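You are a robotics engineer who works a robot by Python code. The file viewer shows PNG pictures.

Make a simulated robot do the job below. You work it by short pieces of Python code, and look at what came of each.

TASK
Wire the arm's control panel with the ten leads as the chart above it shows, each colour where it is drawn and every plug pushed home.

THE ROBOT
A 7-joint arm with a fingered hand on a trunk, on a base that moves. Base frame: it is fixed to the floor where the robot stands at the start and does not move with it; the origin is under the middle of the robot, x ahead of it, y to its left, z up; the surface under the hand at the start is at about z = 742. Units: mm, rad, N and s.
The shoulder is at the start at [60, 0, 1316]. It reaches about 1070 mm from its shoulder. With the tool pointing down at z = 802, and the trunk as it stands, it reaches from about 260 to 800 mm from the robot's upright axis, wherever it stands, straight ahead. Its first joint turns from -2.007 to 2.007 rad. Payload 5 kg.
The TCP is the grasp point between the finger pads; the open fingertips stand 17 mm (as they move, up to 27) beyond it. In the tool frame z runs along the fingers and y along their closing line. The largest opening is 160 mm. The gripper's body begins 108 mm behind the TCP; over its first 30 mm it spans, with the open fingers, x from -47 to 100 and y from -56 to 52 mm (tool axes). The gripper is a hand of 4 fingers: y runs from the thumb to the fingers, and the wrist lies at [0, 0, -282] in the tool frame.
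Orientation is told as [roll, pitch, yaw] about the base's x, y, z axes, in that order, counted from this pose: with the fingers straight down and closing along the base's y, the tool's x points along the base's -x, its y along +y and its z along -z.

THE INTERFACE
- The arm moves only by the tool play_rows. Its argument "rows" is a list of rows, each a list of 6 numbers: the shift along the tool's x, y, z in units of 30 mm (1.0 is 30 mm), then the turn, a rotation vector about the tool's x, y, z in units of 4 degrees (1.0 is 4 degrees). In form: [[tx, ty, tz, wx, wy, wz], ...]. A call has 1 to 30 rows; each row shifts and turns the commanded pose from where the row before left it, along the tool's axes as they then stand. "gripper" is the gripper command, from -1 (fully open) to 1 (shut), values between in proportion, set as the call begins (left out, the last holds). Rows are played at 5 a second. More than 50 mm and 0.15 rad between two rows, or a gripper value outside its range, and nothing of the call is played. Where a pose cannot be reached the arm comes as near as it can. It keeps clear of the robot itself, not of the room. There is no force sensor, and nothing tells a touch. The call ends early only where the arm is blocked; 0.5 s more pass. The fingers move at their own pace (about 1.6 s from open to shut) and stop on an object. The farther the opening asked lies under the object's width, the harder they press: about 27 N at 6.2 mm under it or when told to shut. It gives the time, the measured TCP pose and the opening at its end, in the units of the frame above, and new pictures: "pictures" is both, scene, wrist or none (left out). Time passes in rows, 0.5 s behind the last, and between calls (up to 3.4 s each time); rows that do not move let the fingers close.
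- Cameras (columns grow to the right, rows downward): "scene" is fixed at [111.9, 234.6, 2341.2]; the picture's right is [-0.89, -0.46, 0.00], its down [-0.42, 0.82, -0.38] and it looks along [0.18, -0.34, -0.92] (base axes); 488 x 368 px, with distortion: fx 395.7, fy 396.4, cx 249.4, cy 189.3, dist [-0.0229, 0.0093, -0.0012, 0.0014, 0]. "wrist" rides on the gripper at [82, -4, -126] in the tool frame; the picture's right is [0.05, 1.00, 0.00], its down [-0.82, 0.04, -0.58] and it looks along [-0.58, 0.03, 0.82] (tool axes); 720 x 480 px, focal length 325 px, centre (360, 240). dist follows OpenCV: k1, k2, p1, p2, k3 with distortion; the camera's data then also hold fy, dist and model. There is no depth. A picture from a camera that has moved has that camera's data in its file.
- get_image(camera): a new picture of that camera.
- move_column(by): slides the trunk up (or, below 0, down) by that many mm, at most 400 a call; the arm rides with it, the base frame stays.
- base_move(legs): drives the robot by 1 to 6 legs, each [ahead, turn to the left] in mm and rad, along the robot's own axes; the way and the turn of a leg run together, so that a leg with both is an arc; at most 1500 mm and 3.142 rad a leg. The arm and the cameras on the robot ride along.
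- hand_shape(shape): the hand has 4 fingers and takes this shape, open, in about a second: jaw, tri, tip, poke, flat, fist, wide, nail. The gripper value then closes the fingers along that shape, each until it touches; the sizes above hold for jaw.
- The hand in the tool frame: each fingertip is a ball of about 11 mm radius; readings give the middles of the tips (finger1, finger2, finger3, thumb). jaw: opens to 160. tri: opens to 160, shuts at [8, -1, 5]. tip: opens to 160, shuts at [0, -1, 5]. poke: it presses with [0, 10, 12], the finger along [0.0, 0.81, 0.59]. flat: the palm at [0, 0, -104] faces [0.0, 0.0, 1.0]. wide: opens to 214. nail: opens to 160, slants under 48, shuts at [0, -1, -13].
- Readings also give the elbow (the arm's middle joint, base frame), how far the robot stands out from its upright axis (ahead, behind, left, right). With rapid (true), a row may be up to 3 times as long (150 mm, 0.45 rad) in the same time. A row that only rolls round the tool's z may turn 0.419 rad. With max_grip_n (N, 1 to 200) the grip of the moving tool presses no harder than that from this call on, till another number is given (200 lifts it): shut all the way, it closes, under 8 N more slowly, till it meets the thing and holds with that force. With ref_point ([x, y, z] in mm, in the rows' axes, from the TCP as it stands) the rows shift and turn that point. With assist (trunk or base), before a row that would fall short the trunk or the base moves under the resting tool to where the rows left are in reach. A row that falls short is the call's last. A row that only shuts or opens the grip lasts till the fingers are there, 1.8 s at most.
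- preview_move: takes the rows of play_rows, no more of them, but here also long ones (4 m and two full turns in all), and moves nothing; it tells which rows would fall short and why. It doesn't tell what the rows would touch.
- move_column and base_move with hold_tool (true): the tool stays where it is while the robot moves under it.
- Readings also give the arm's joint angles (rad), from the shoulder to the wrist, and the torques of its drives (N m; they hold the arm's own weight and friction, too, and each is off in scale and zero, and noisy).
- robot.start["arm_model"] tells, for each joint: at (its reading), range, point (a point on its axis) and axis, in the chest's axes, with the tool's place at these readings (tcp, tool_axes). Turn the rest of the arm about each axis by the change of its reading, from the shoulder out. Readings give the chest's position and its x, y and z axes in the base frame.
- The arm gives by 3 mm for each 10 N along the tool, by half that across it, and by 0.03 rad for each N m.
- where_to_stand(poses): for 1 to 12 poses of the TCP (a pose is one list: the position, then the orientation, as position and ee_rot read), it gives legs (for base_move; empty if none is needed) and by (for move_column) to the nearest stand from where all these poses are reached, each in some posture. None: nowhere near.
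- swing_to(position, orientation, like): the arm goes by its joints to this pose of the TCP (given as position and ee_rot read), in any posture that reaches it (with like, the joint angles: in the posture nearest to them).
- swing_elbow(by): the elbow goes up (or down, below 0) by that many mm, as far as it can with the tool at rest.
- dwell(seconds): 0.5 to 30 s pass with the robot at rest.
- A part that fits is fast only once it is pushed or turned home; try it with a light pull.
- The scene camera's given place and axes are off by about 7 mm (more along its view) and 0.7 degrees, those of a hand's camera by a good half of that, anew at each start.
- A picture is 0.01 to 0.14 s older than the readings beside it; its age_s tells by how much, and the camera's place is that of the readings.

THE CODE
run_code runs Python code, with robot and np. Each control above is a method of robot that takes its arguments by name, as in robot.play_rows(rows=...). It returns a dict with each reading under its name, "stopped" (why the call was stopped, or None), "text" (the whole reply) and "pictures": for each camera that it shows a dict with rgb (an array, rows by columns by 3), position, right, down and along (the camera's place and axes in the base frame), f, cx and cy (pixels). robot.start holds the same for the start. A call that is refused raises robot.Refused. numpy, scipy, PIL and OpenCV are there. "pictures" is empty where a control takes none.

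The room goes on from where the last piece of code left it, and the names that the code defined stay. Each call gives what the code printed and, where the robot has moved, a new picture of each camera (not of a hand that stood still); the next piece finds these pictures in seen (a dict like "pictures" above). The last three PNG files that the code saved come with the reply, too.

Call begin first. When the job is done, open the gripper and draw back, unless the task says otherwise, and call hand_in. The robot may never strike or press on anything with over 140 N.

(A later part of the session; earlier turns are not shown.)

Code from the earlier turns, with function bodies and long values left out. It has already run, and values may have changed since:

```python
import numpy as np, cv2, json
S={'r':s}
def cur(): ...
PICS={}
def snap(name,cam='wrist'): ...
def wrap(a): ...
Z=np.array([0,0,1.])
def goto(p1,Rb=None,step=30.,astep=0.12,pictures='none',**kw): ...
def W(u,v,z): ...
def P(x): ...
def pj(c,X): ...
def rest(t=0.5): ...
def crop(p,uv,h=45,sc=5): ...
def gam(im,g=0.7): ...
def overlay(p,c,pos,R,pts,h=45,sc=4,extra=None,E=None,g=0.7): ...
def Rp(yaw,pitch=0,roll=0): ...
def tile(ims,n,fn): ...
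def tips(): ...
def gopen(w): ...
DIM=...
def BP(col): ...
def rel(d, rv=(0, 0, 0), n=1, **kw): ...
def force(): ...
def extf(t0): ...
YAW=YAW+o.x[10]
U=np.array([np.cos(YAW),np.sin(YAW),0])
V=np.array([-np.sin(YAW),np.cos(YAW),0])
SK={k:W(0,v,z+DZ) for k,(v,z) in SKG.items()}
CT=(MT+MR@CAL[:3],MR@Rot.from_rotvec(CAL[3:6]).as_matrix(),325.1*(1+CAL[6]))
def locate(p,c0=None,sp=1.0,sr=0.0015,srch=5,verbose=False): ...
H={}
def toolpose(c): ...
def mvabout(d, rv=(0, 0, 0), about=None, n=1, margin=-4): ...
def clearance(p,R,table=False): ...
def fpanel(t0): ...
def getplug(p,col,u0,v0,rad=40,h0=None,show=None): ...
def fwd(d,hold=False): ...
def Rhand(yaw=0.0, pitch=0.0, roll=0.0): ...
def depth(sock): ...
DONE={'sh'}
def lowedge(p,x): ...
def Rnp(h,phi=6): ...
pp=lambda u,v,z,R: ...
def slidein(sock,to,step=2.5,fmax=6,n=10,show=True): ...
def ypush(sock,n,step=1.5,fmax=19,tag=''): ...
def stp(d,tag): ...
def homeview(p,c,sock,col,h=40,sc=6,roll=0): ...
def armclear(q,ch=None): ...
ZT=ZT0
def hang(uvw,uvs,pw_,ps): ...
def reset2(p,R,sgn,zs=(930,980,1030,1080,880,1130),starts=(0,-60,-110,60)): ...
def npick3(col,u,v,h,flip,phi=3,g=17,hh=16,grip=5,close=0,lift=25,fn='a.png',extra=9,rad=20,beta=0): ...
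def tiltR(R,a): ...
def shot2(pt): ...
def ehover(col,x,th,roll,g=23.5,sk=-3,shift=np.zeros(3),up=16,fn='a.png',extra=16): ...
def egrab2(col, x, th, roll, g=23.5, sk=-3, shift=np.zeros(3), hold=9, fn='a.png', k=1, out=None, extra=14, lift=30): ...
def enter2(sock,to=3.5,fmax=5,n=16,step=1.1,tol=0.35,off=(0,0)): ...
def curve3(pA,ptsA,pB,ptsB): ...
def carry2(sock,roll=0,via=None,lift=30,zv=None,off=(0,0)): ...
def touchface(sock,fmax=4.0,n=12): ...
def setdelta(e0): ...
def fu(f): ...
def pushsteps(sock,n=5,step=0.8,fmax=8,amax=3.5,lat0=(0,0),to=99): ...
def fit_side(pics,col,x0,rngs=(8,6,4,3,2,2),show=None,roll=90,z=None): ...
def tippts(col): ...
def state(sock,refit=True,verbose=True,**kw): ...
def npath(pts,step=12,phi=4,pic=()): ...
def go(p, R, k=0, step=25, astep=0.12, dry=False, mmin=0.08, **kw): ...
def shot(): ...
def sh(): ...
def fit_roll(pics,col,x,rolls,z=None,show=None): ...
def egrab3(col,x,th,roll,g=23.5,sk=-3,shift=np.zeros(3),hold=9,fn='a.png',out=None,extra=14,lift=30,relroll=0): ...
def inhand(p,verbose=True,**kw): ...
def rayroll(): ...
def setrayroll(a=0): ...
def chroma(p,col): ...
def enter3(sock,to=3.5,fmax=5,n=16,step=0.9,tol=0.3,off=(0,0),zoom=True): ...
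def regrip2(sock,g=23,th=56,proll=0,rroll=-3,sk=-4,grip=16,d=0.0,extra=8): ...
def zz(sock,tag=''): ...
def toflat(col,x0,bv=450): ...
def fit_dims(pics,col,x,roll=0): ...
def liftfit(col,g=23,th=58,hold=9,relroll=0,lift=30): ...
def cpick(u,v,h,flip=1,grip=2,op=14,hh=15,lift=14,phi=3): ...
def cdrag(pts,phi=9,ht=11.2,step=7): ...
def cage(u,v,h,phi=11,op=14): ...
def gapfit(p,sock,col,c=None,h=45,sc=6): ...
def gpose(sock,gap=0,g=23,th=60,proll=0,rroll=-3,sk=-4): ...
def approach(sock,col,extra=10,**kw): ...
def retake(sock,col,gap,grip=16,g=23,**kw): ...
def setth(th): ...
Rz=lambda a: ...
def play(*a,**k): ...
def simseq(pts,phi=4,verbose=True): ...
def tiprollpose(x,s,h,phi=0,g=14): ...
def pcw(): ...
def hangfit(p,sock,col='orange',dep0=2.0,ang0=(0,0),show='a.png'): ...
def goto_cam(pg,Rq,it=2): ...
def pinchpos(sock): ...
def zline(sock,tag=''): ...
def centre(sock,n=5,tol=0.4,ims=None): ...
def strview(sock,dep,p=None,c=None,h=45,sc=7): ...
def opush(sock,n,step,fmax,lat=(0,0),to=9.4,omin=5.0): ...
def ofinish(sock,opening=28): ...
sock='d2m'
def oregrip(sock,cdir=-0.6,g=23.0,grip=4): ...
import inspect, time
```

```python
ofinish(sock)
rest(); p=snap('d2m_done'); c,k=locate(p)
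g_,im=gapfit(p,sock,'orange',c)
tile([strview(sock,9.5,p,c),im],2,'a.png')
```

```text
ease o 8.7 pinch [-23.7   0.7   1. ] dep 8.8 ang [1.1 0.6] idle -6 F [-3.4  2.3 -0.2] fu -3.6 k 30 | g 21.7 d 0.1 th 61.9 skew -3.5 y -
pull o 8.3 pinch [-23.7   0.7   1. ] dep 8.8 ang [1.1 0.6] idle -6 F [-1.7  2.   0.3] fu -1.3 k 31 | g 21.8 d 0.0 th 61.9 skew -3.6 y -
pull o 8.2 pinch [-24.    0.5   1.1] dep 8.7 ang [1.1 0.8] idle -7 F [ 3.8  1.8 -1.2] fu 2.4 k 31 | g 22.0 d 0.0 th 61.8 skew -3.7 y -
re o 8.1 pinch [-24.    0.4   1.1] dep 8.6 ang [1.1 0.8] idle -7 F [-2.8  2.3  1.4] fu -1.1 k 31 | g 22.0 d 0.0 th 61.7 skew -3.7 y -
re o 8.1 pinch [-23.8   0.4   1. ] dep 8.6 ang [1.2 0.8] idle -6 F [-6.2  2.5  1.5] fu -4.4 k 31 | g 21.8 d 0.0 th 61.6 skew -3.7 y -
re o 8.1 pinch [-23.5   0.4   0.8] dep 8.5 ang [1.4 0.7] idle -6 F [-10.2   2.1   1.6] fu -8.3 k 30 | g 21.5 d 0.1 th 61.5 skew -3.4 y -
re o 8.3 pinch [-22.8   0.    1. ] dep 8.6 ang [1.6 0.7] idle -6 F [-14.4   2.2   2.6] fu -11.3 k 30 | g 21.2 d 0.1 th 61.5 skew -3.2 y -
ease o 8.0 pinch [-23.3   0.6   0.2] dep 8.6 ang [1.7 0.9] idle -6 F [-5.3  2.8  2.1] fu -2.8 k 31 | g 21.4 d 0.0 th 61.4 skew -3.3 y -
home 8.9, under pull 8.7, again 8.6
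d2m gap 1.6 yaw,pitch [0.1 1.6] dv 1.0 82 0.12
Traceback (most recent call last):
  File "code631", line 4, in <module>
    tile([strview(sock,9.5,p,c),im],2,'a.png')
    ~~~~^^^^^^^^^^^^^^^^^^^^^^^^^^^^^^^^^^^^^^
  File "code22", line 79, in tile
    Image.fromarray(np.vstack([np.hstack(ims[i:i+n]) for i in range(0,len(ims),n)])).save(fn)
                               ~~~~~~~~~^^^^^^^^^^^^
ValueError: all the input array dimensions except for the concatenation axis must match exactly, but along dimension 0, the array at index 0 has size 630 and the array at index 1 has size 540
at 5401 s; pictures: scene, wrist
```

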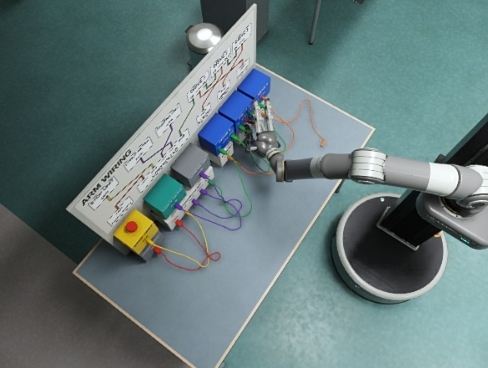

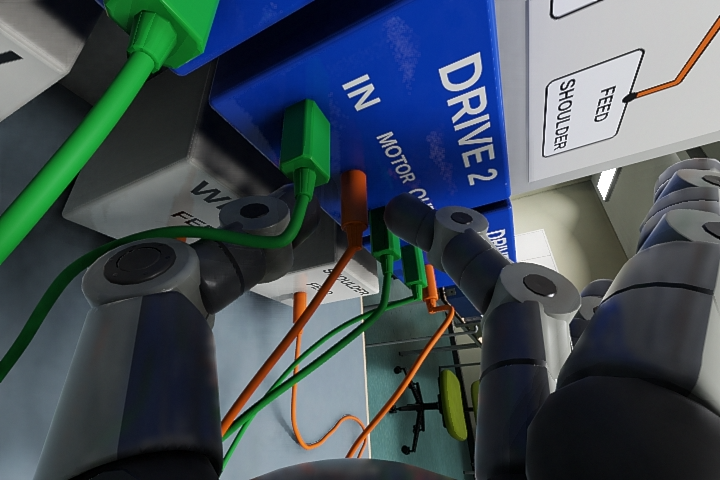

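```python
g_,im=gapfit(p,sock,'orange',c,h=40,sc=7)
tile([strview(sock,9.5,p,c,h=40),im,gam(crop(p,pj(c,SK[sock])+[0,20],40,7),0.6)],3,'a.png')
print([k for k in PICS.keys()][-40:])
```

```text
d2m gap 1.6 yaw,pitch [0.1 1.6] dv 1.0 82 0.12
['v2', 'a', 'a0', 'a1', 'a2', 'q0', 'q1', 't0', 'pb', 'pa', 'cv1', 'cv2', 'pv', 'wb', 'rel2', 'fl', 'fa', 'fb', 'hw', 'hs', 'eh', 'rf', 'c0', 'cb', 'cb2', 'cb3', 'n', 'va', 'vb', 'ea', 'eb', 'chk', 'eh2', 'ap', 'tr', 't1', 't2', 't3', 'q', 'd2m_done']
at 5401 s; pictures: a.png
```

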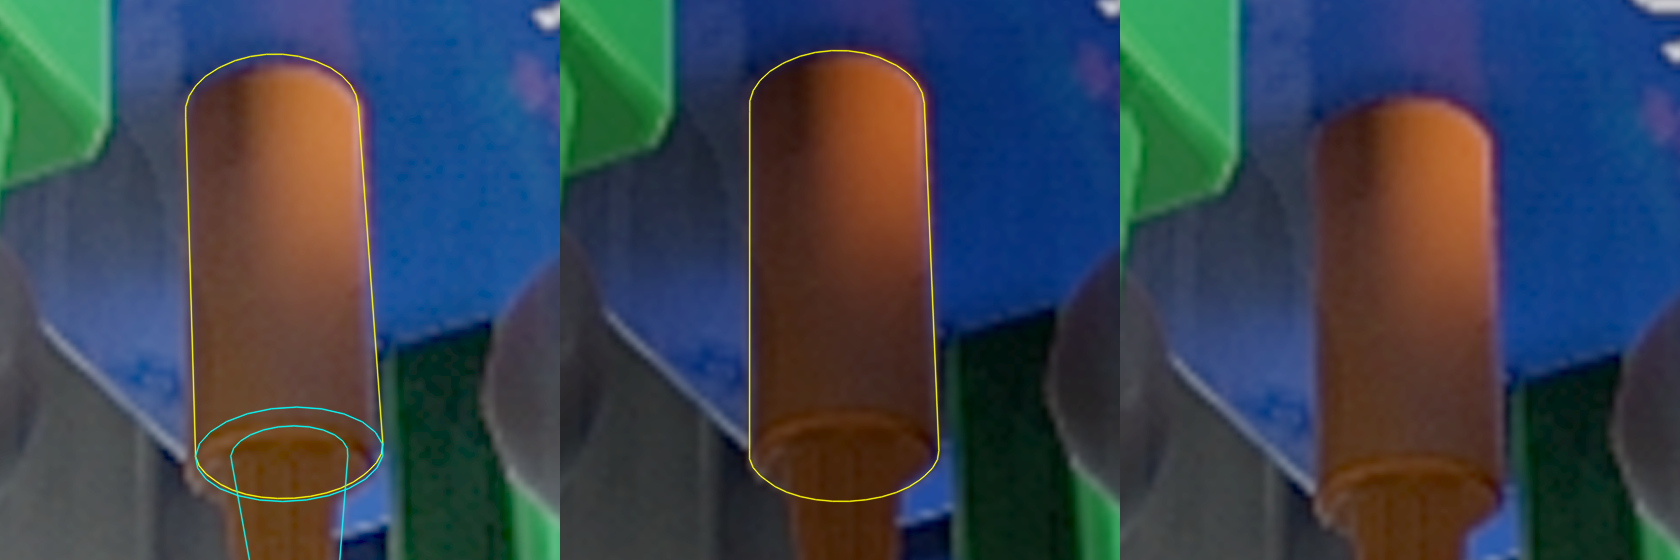

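```python
H['t0']=force()[1]
goto(cur()[0]-U*14,cur()[1],4,0.03,margin=-8); rest(); print(fpanel(H['t0']).round(1))
p1=snap('r1')
goto(cur()[0]-U*20+V*4+Z*6,cur()[1],4,0.03,margin=-8); rest(); print(fpanel(H['t0']).round(1))
p2=snap('r2')
for q_ in (p1,p2):
    c,k=locate(q_); gapfit(q_,sock,'orange',c)
```

```text
[0.9 0.4 0.8]
[0.7 0.3 1.5]
d2m gap 8.7 yaw,pitch [-2.3  0.7] dv 7.6 75 0.22
d2m gap 10.5 yaw,pitch [-5.2 -1. ] dv 8.2 67 0.22
at 5404 s; pictures: scene, wrist
```

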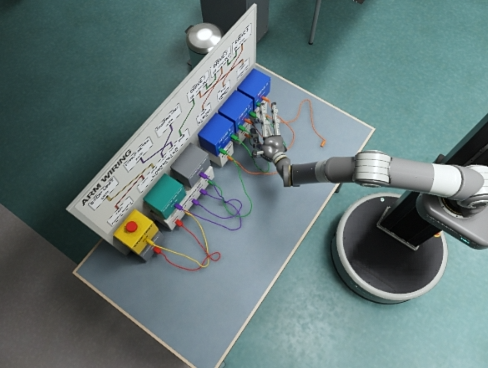

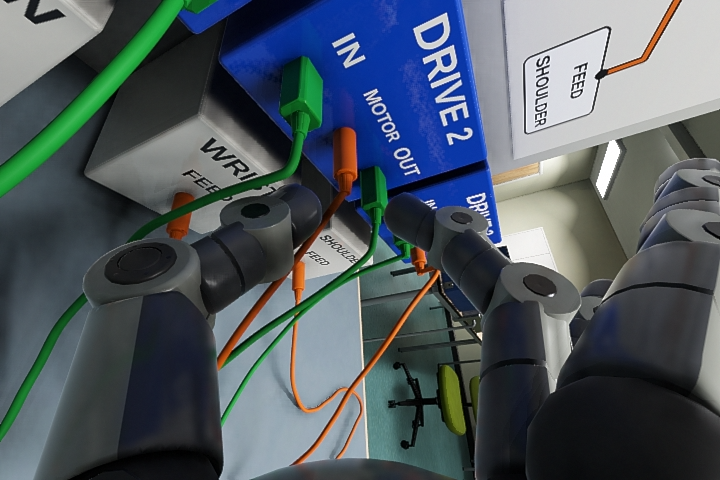

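```python
PICS['m_a']=PICS['d2m_done']; PICS['m_b']=p1; PICS['m_c']=p2
play([[0]*6]*2,gripper=gopen(75),margin=-8)
ims=[]
for i in range(3):
    x0_,Rq=cur(); goto(x0_-Rq[:,2]*25,Rq,3,0.03,margin=-8); rest(); print(fpanel(H['t0']).round(1)); q_=snap('m_d%d'%i); ims.append(q_['rgb'])
tile(ims,2,'a.png') if len(ims)%2==0 else tile(ims[1:],2,'a.png')
```

```text
[2.2 0.8 1.7]
[0.5 1.  3.4]
[1.1 1.1 4. ]
at 5414 s; pictures: scene, wrist, a.png
```

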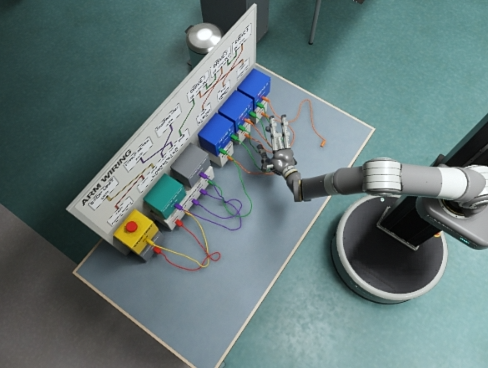

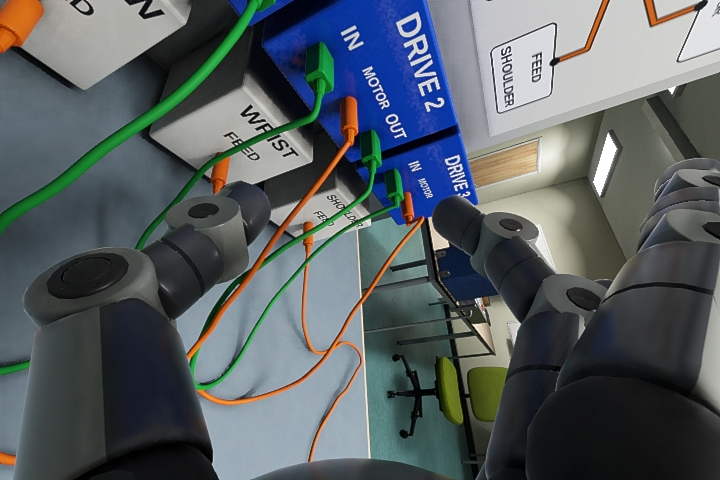

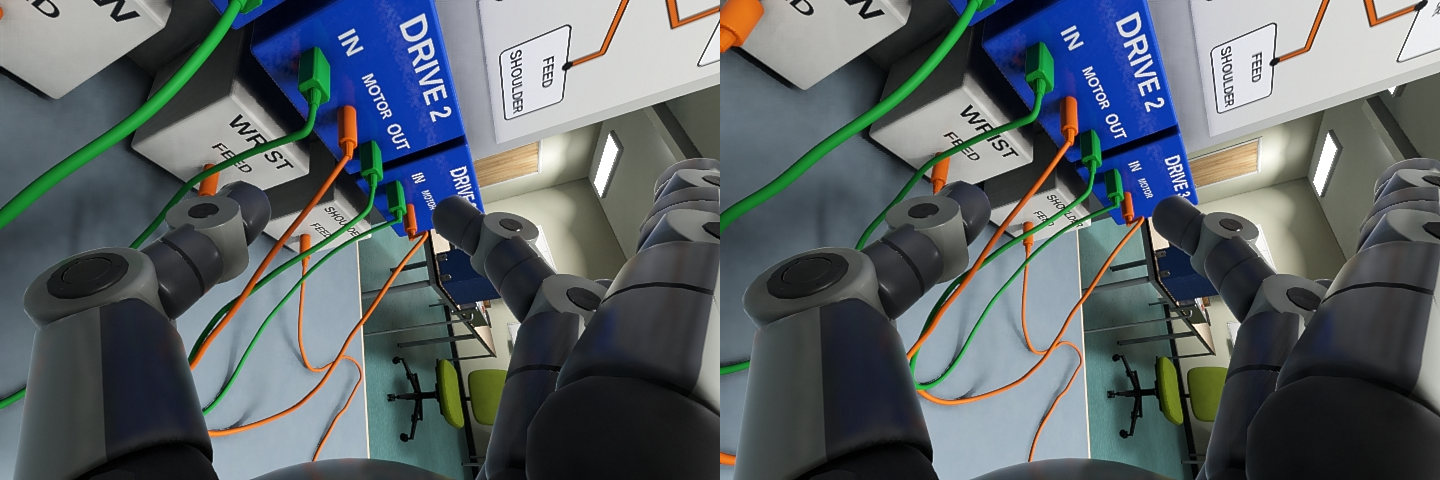

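```python
goto(cur()[0]-U*70+Z*90,cur()[1],8); H['kw']={}
go(W(-260,-285,1020),Rhand(roll=-10))
print(P(cur()[0]).round(0), np.round(S['r']['joints'],2) if 'joints' in S['r'] else S['r'].keys())
pg,Rq,Rm,fr=gpose('d2m'); print(P(pg).round(1))
```

```text
[-261. -283. 1021.] dict_keys(['stopped', 'text', 'clock', 'position', 'ee_rot', 'opening', 'shape', 'fingertips', 'joint angles', 'joint torques', 'elbow', "joints allow a turn about the tool's z of", 'trunk travel left (down, up)', 'robot x, y, heading', 'stands out', 'chest position', 'chest axes', 'pictures'])
[ -27. -273.  913.]
at 5419 s; pictures: scene, wrist
```

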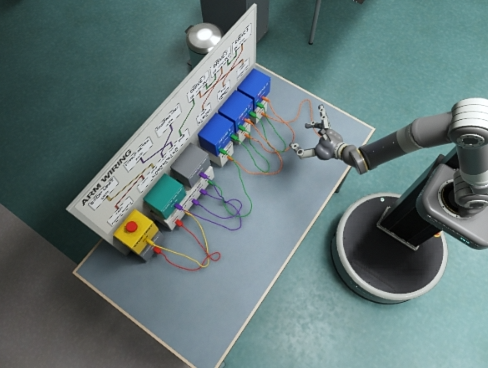

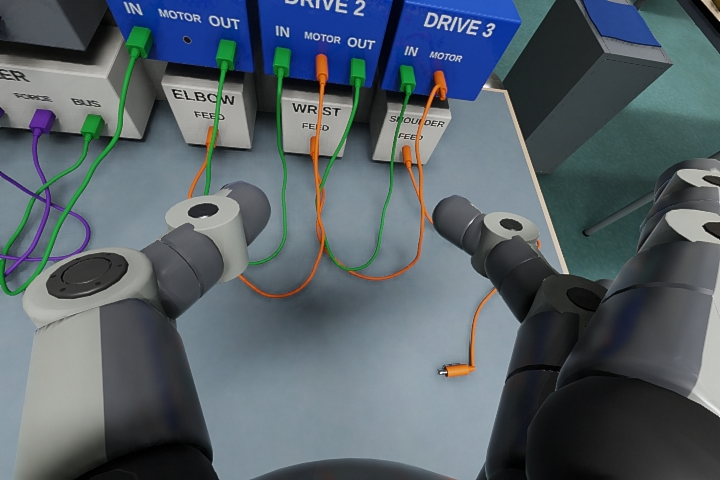

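```python
fwd(-130,hold=True)
g_,im=approach('d2m','orange',extra=22)
PICS['m_top']=PICS['ap']; p=PICS['ap']; c,k=locate(p); print(k, P(c[0]).round(1))
tile([im,gam(crop(p,pj(c,SK['d2m'])+[0,20],45,6),0.6)],2,'a.png')
```

```text
base [-857.86 -556.61] 88.9 None []
d2m gap -1.3 yaw,pitch [3.7 7.1] dv -0.3 77 0.22
64 [-116.5 -251.5 1063.4]
at 5429 s; pictures: scene, wrist, a.png
```

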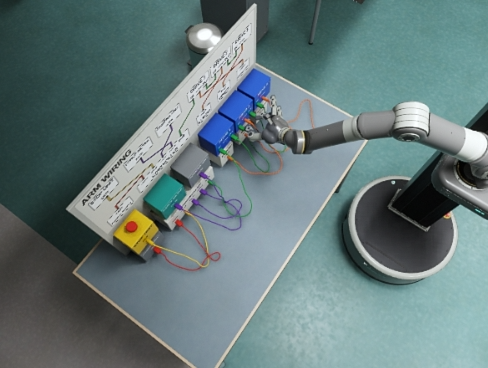

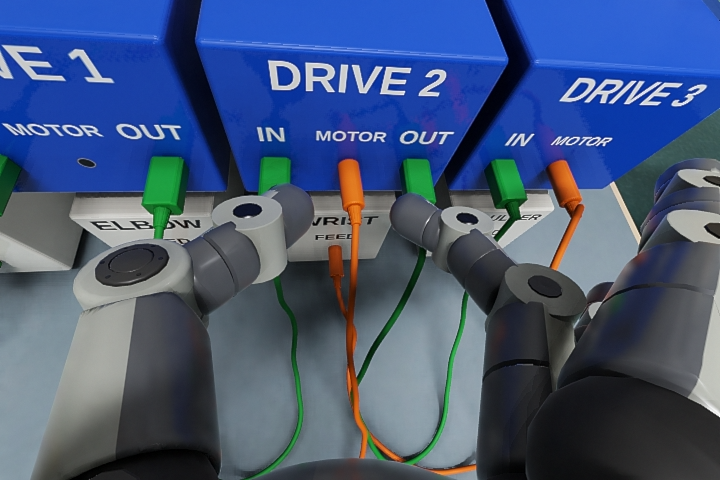

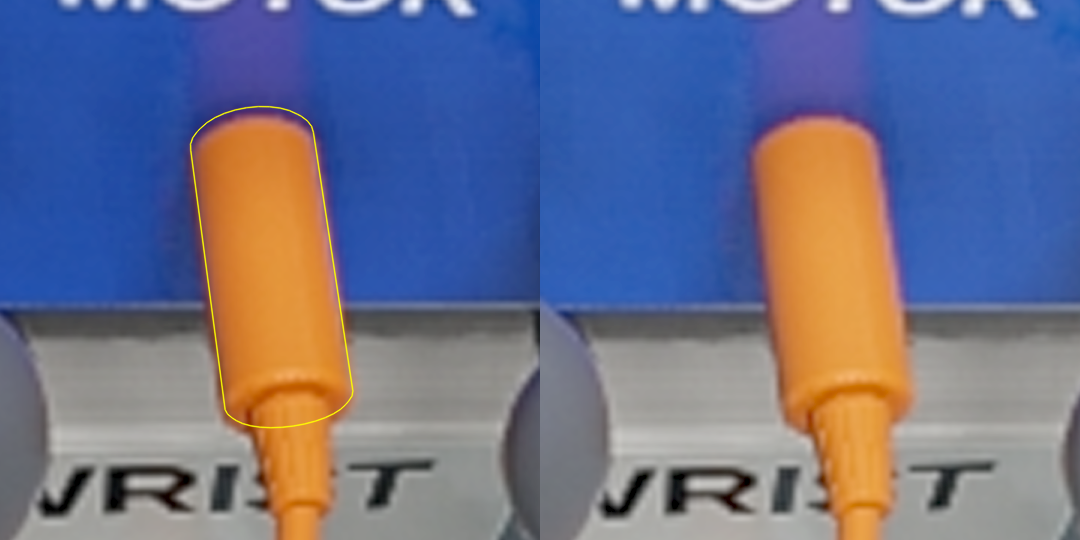

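```python
def steep(sock,th=35,uo=-45,h=50,dv=0,name=None):
    pg,Rq,Rm,fr=gpose(sock,th=th); tgt=SK[sock]+U*uo+Z*h+V*dv
    print('clear',round(clearance(tgt,Rq)[0],1)); go(tgt,Rq,step=15); rest(); p=snap(name or 'steep'); c,k=locate(p); print('k',k,'cam',P(c[0]).round(1)); return p,c
play([[0]*6]*2,gripper=gopen(90))
goto(cur()[0]+Z*30-U*10,cur()[1],10)
p,c=steep('d2m',name='m_steep')
tile([strview('d2m',9.5,p,c,h=40),gam(crop(p,pj(c,SK['d2m']-U*14),40,7),0.6)],2,'a.png')
```

```text
clear 31.8
[(1, {'q': array([ 1.12,  0.96, -0.09,  1.11,  2.82, -0.72, -0.57]), 'margin': np.float64(0.04), 'q6min': np.float64(0.47), 'err': np.float64(0.001)})]
preview: every row is in reach | fingertips at the last pose, as now bent (base frame): [[496.0, -669.0, 1003.0], [499.0, -602.0, 961.0], [447.0, -661.0, 968.0], [524.0, -494.0, 950.0]]
k 43 cam [ -50.9 -257.1 1103.2]
at 5433 s; pictures: scene, wrist, a.png
```

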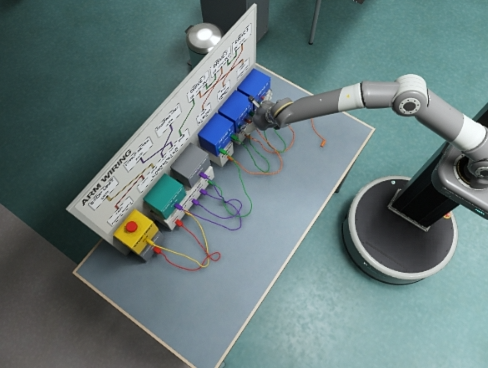

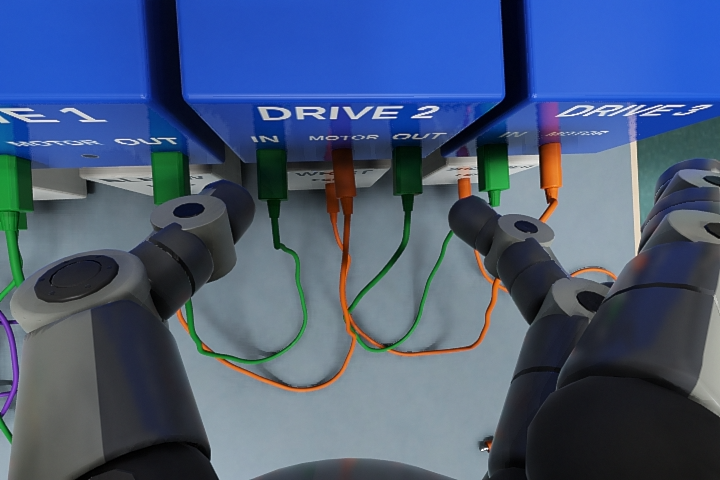

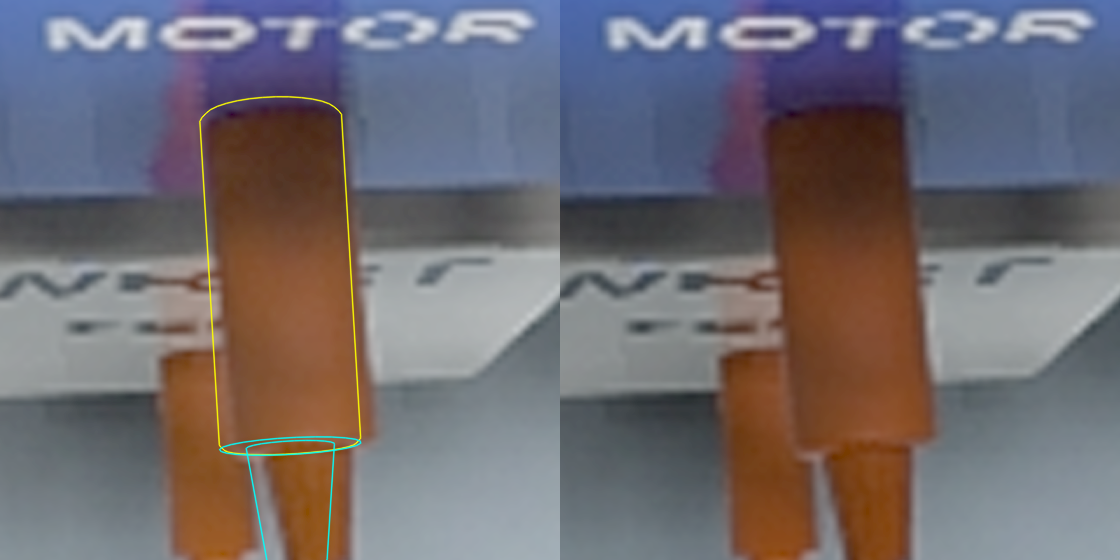

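```python
def seatview(sock,col,p,c,h=36,sc=6,g=0.55):
    im=overlay(p,c,SK[sock],Rp(YAW),BP(col),h=h,sc=sc,g=g)
    uv=pj(c,SK[sock]+BP(col)@Rp(YAW).T).mean(0)
    return np.vstack([im,gam(crop(p,uv,h,sc),g)])
tile([seatview(s_,cl,p,c,h=34,sc=5) for s_,cl in [('d2i','green'),('d2m','orange'),('d2o','green'),('d3i','green'),('d3m','orange')]],5,'a.png')
print(DIM)
```

```text
{'orange': ('cyl', 28, 12, 12, 9.5), 'yellow': ('cyl', 28, 13, 13, 30.4), 'red': ('box', 28, 20, 12, 9), 'purple': ('box', 28, 16, 12, 9), 'green': ('box', 28, 16, 13, 12), 'purpleS': ('box', 28, 12, 16, 9), 'greenS': ('box', 28, 13, 16, 12)}
at 5433 s; pictures: a.png
```

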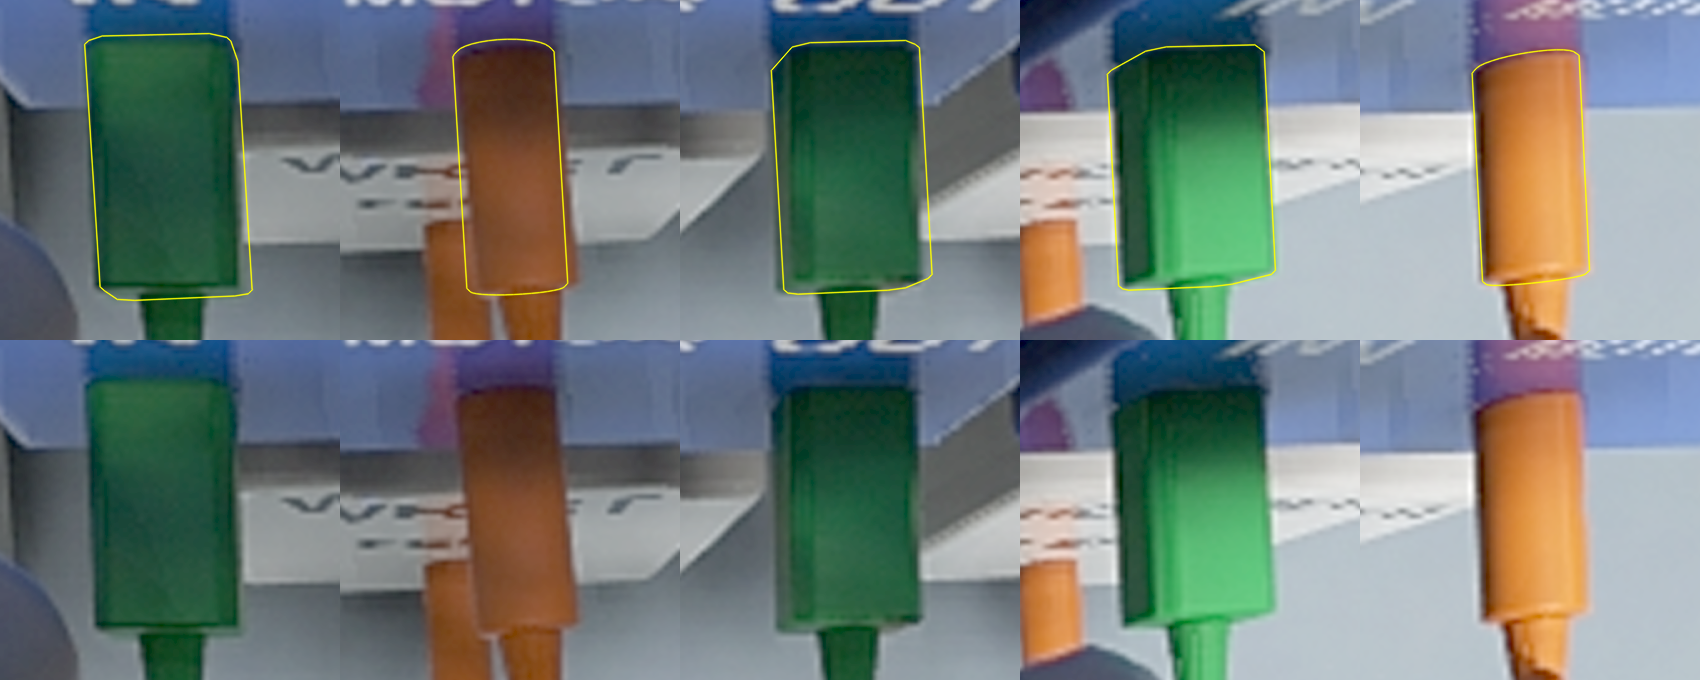

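```python
DONE.add('d2m')
pg,Rq,Rm,fr=gpose('d2m'); go(pg-U*90+Z*80,Rq,step=15); go(W(-260,-300,1020),Rq)
print(np.round(S['r']['joint angles'],2))
```

```text
[ 0.82  0.46 -0.16  2.19  1.29 -0.81  1.23]
at 5436 s; pictures: scene, wrist
```

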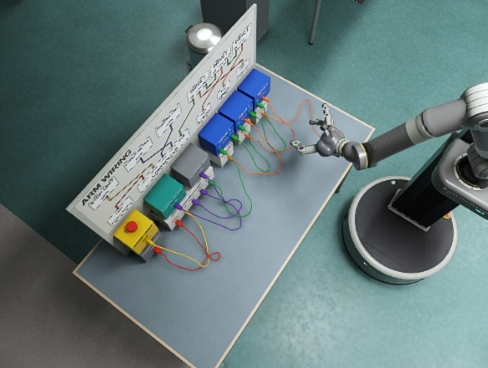

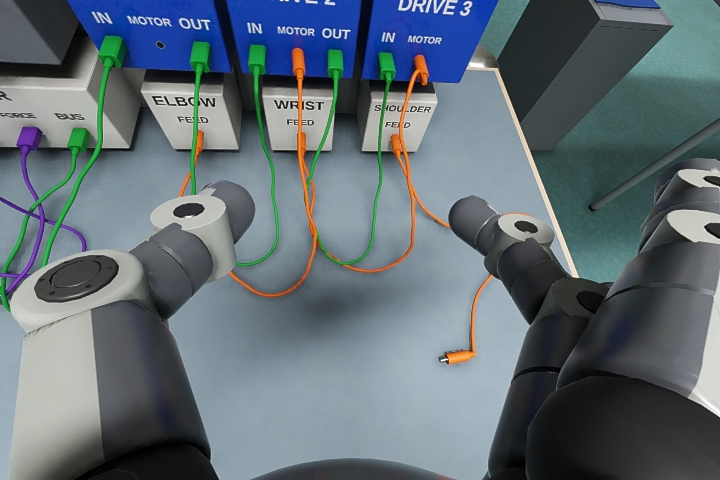

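```python
sock='d1m'
H['nail']=dict(flip=1,phi=3,beta=0,col='orange',g=17); H['kw']={}
goto(W(-300,-380,1020),cur()[1])
Rq=Rnp(95,3); reset2(pp(-308,-457,140,Rq),Rq,+1)
goto(pp(-308,-457,140,Rq),Rq); rest(); p=snap('np'); x=getplug(p,'orange',-308,-440,40,95)
print(P(x[:3]).round(1),np.degrees(wrap(x[3]-YAW)).round(1), np.round(S['r']['joint angles'],2))
simseq([(-308,-457,25,95),(-400,-450,25,90),(-486,-440,25,88),(-461,-440,25,88)])
```

```text
swung 930 (np.float64(156.0), array([-308., -457.,  926.]), array([-271., -338., 1022.]))
pos [223.2, -693.6, 930.8] rot [0.049, -0.003, -1.617] open 90.4 q [1.443, 0.546, -0.045, 1.822, -0.187, 0.843, -0.262] t 5440.8
plug orange P [-307.88 -443.35  747.7 ] yaw 94.9 pitch,roll [-0.  0.] bias -0.24 n 55 med 0.04
[-307.9 -443.4  747.7] 94.9 [ 1.44  0.65 -0.04  1.83 -0.13  0.7  -0.23]
(-308, -457, 25, 95) (0, 0, {'q': array([ 1.46,  0.88, -0.02,  1.81, -0.06,  0.44, -0.17]), 'margin': np.float64(0.49), 'q6min': np.float64(0.44), 'err': np.float64(0.0)})
(-400, -450, 25, 90) (0, -5, {'q': array([ 1.43,  0.78, -0.01,  2.1 , -0.05,  0.23,  0.04]), 'margin': np.float64(0.46), 'q6min': np.float64(0.23), 'err': np.float64(0.0)})
(-486, -440, 25, 88) (0, -2, {'q': array([ 1.39,  0.71, -0.01,  2.34, -0.4 ,  0.03,  0.58]), 'margin': np.float64(0.22), 'q6min': np.float64(0.03), 'err': np.float64(0.001)})
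(-461, -440, 25, 88) (0, 0, {'q': array([ 1.39,  0.73, -0.01,  2.27, -0.13,  0.08,  0.28]), 'margin': np.float64(0.26), 'q6min': np.float64(0.05), 'err': np.float64(0.001)})
at 5442 s; pictures: scene, wrist
```

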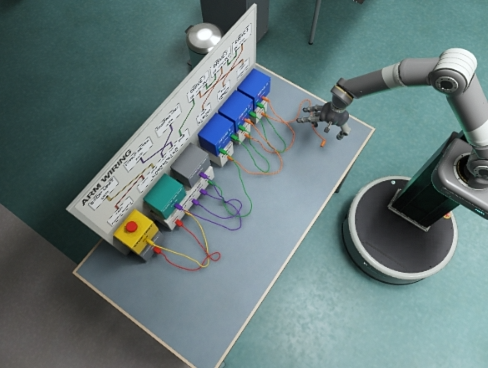

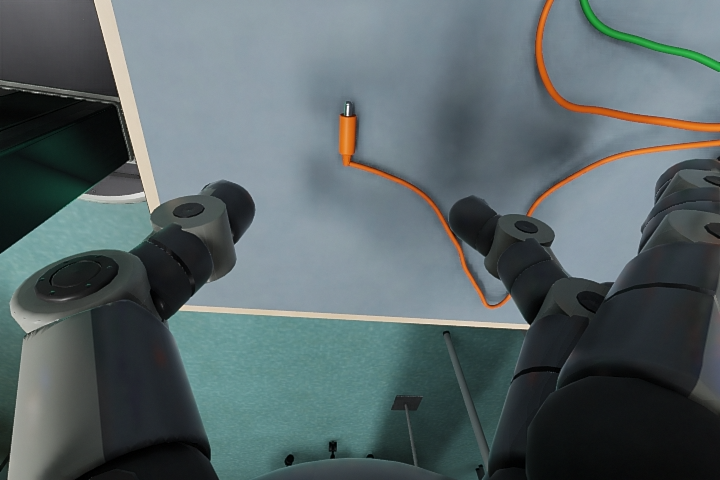

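```python
fwd(-170,hold=True)
simseq([(-308,-457,25,95),(-400,-430,25,90),(-486,-390,25,88),(-461,-385,25,88)])
x=npick3('orange',-308,-443,95,1,hh=15.5,g=17,extra=9,lift=14)
```

```text
base [-860.5  -729.85] 89.1 None []
(-308, -457, 25, 95) (0, 0, {'q': array([ 1.16,  0.94, -0.03,  1.66, -0.13,  0.55,  0.14]), 'margin': np.float64(0.8), 'q6min': np.float64(0.55), 'err': np.float64(0.0)})
(-400, -430, 25, 90) (0, -5, {'q': array([ 1.04,  0.84, -0.02,  1.91, -0.15,  0.38,  0.45]), 'margin': np.float64(0.65), 'q6min': np.float64(0.38), 'err': np.float64(0.0)})
(-486, -390, 25, 88) (0, -2, {'q': array([ 0.88,  0.79, -0.01,  2.07, -0.22,  0.27,  0.78]), 'margin': np.float64(0.5), 'q6min': np.float64(0.27), 'err': np.float64(0.0)})
(-461, -385, 25, 88) (0, 0, {'q': array([ 0.91,  0.81, -0.01,  2.  , -0.22,  0.32,  0.72]), 'margin': np.float64(0.53), 'q6min': np.float64(0.3), 'err': np.float64(0.001)})
plug orange P [-309.71 -441.76  747.7 ] yaw 94.9 pitch,roll [ 0.01 -0.  ] bias -0.24 n 75 med 0.04
plug orange P [-310.48 -440.9   747.7 ] yaw 95.4 pitch,roll [0.04 0.  ] bias 0.01 n 88 med 0.13
down [21.2 15.3 24.6 15.3] [ 0.3  0.2 -0.4]
held 4.0 [[30.1, 104.3, 1.1], [-0.5, 12.1, -11.6], [-30.1, 100.6, 1.9], [0.5, -17.2, -14.0]]
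at 5459 s; pictures: scene, wrist, a.png
```

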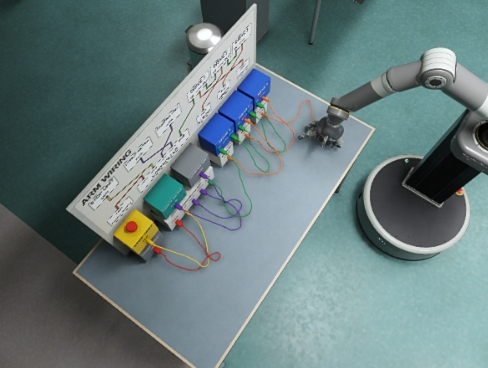

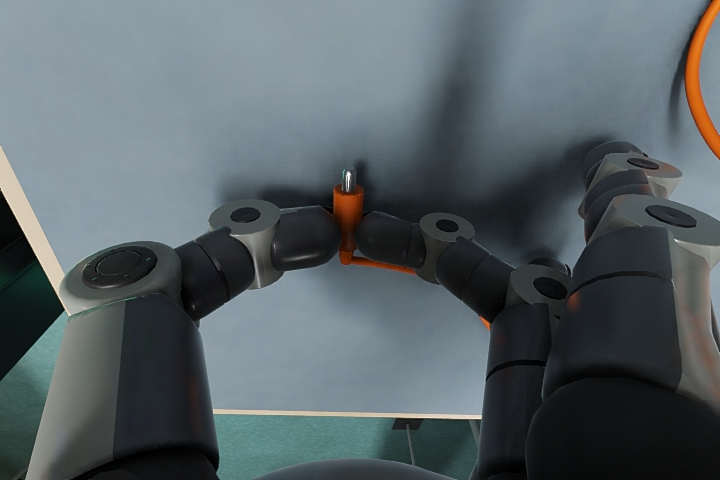

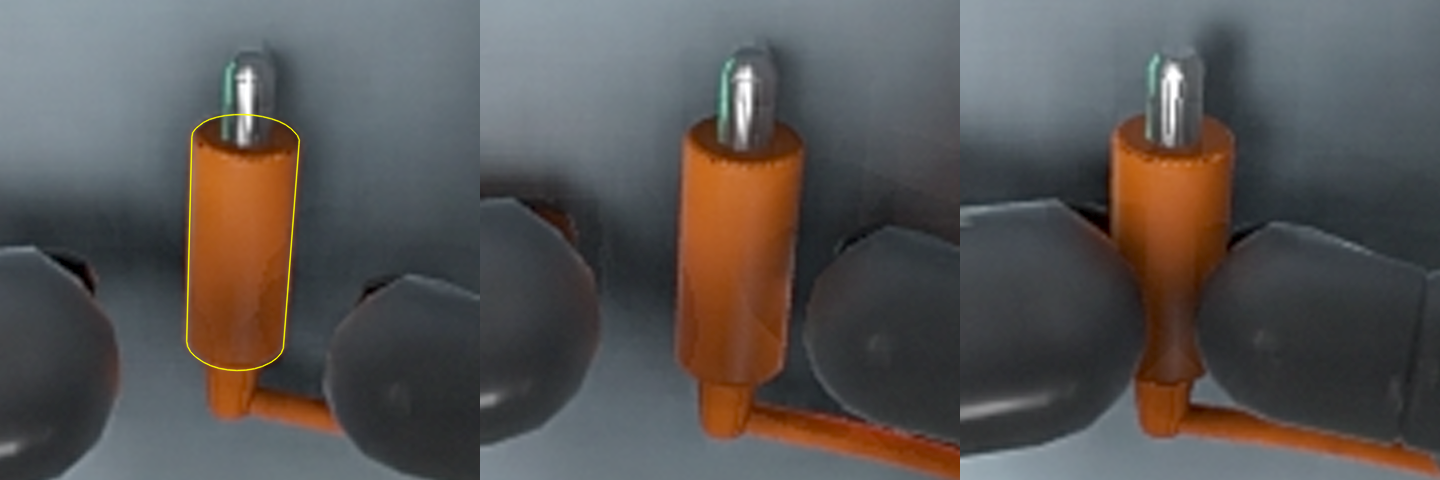

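```python
ims=[]
npath([(-330,-460,25,94),(-400,-470,25,92),(-465,-470,25,90),(-484,-420,25,88),(-475,-395,25,88),(-461,-390,25,88)],phi=6,pic=(2,4,5))
tile(ims,len(ims),'a.png'); print(S['r']['opening'],np.round(S['r']['joint angles'],2))
```

```text
opening 4.0 z 754
 opening 4.0 z 754
 opening 4.0 z 754
 opening 4.0 z 753
 opening 4.0 z 755
 opening 4.0 z 756
4.0 [ 0.77  0.81 -0.16  2.04  0.13  0.26  0.46]
at 5466 s; pictures: scene, wrist, a.png
```

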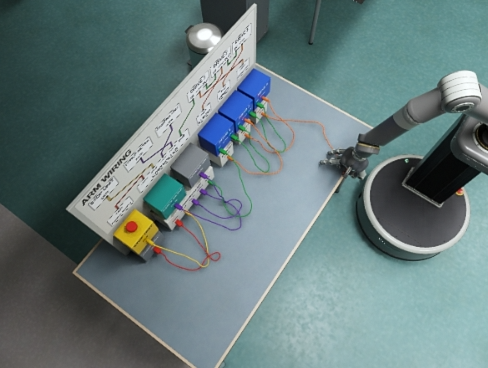

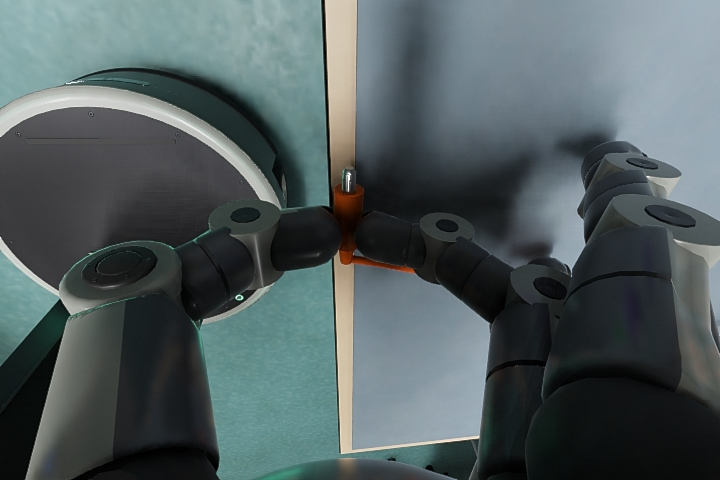

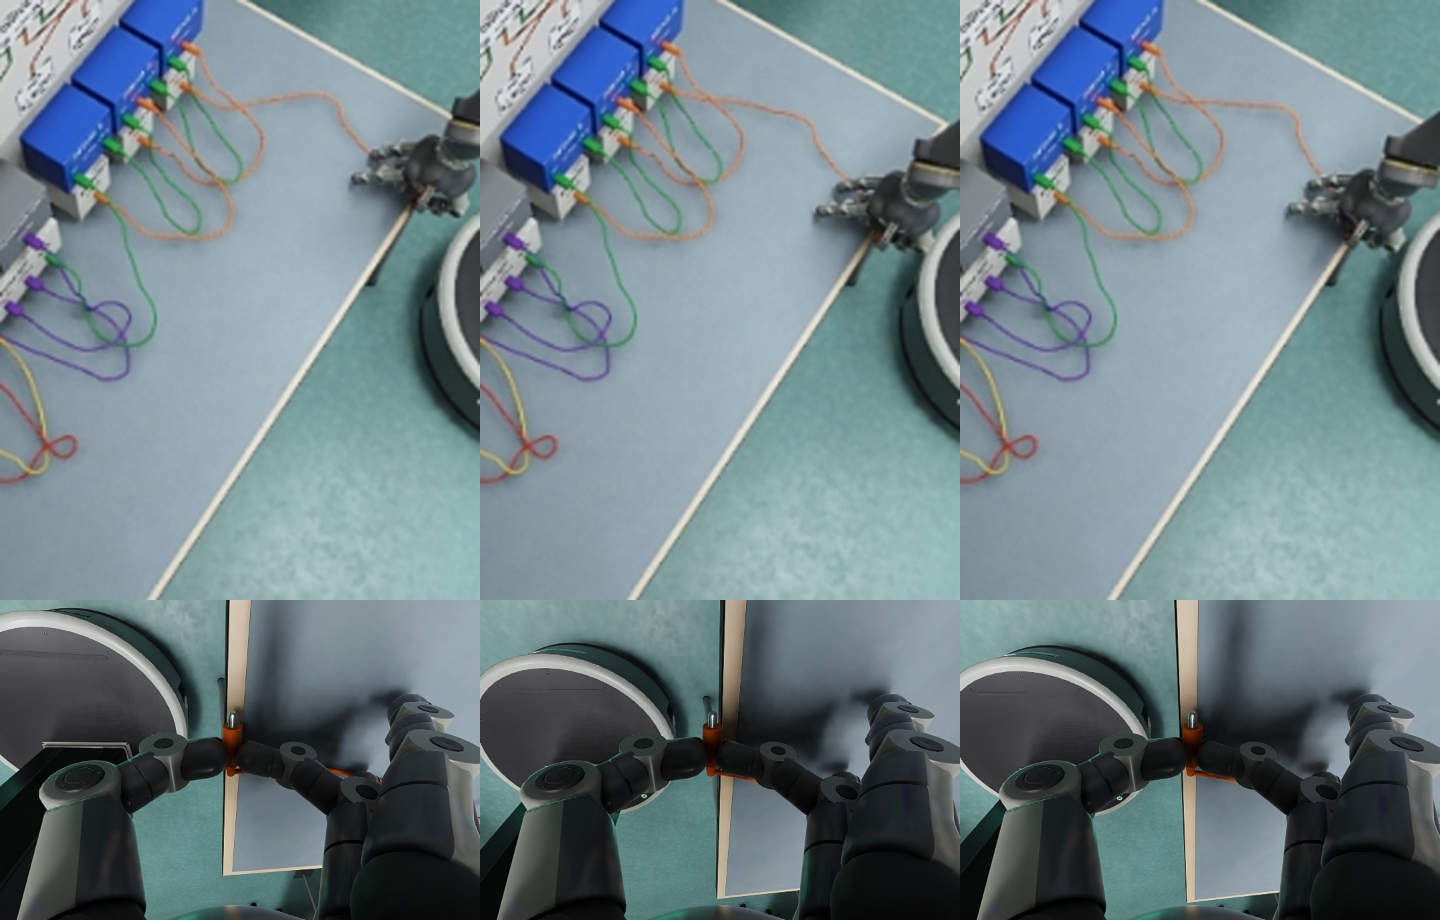

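```python
Rq=Rnp(88,6); t0=force()[1]
goto(pp(-460.5,-390,19,Rq),Rq,3); goto(pp(-460.5,-390,15.5,Rq),Rq,2); rest(); print(extf(t0).round(1),(tips()[:,2]-ZT).round(1))
ims=[]
for o_ in (9,14,19,26):
    play([[0]*6]*2,gripper=gopen(o_)); ims.append(gam(crop(snap('rl'),(355,215),70,3),0.7))
tile(ims,4,'a.png')
```

```text
[ 0.7  0.5 -2.7] [12.9 16.  12.1 15.3]
at 5473 s; pictures: scene, wrist, a.png
```

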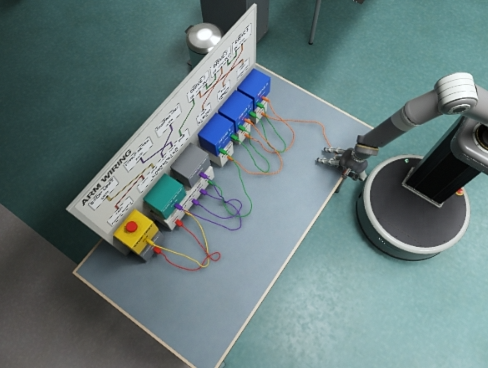

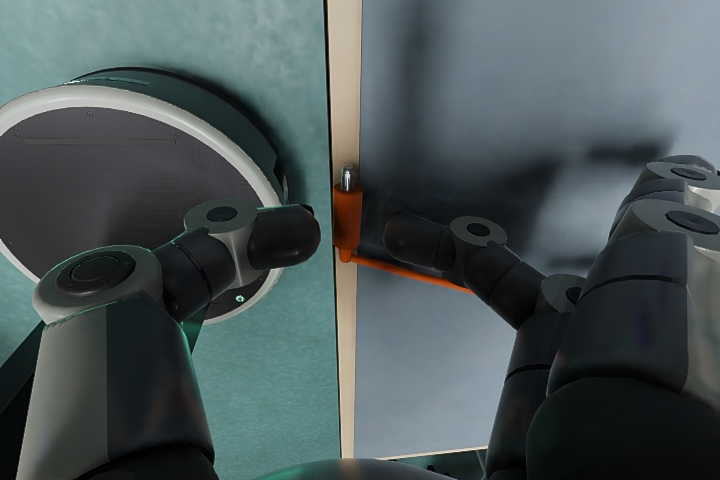

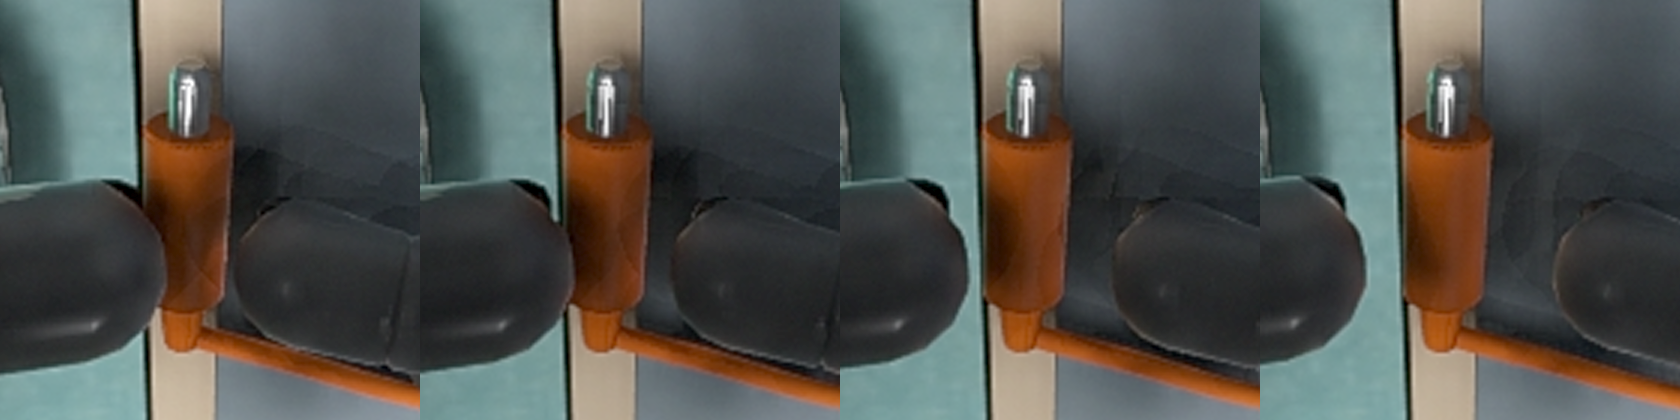

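```python
rel(Z*45,n=4); rest(); p=snap('np'); xt=getplug(p,'orange',-461,-373,25,88)
x,de=toflat('orange',xt,bv=450)
print(P(x[:3]).round(1),np.degrees(wrap(x[3]-YAW)).round(1),de,np.round(S['r']['joint angles'],2))
```

```text
plug orange P [-463.35 -371.63  747.7 ] yaw 88.3 pitch,roll [ 0.02 -0.  ] bias -0.27 n 73 med 0.09
base [-862.91 -819.23] 89.2 None []
swung 930 (np.float64(130.0), array([-466., -501.,  893.]), array([-362., -399.,  930.]))
pos [73.8, -614.5, 930.4] rot [0.441, 0.98, -1.41] open 159.4 q [1.227, 0.606, 0.023, 2.353, -0.805, -1.101, 1.773] t 5482.0
plug orange P [-464.52 -374.73  747.7 ] yaw 88.1 pitch,roll [-0.01  0.  ] bias -0.19 n 67 med 0.08
plug orange P [-462.26 -373.74  747.7 ] yaw 88.1 pitch,roll [-0.03  0.  ] bias -0.22 n 80 med 0.07
edge [-468.3 -468.3 -468.4 -468.2 -468.3] axis at pinch [-463.1 -397.2  747.7] from edge 5.2
[-462.3 -373.7  747.7] 88.1 5.240154616450184 [ 1.24  1.08  0.05  2.19 -0.52 -1.28  1.5 ]
at 5489 s; pictures: scene, wrist, a.png
```

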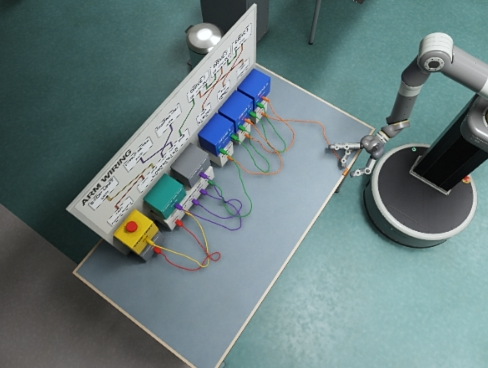

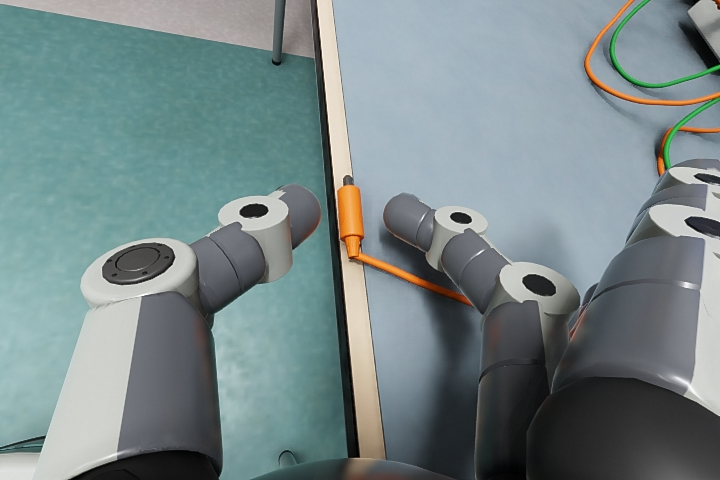

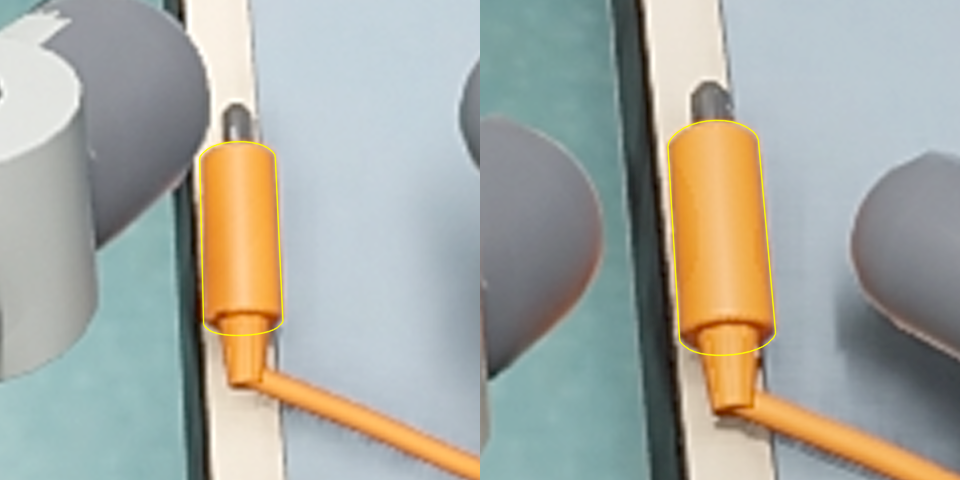

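```python
x[:3]+=U*0.6+0.3*Rp(x[3])[:,0]
try: egrab2('orange',x,58,-19,g=23.5,sk=-2,shift=-U*1.5,extra=13,hold=9)
except RuntimeError as e: print('EXC',e)
```

```text
tips [84.  13.2 34.1 -2.4] [ 0.1  0.3 -0.9] drop 2.3
6.9 [-0.2, 14.7, 6.2] [0.0, -16.5, 3.9] [10.9  1.2] [-0.1  0.6 -0.3]
EXC bad pinch
at 5496 s; pictures: scene, wrist, a.png
```

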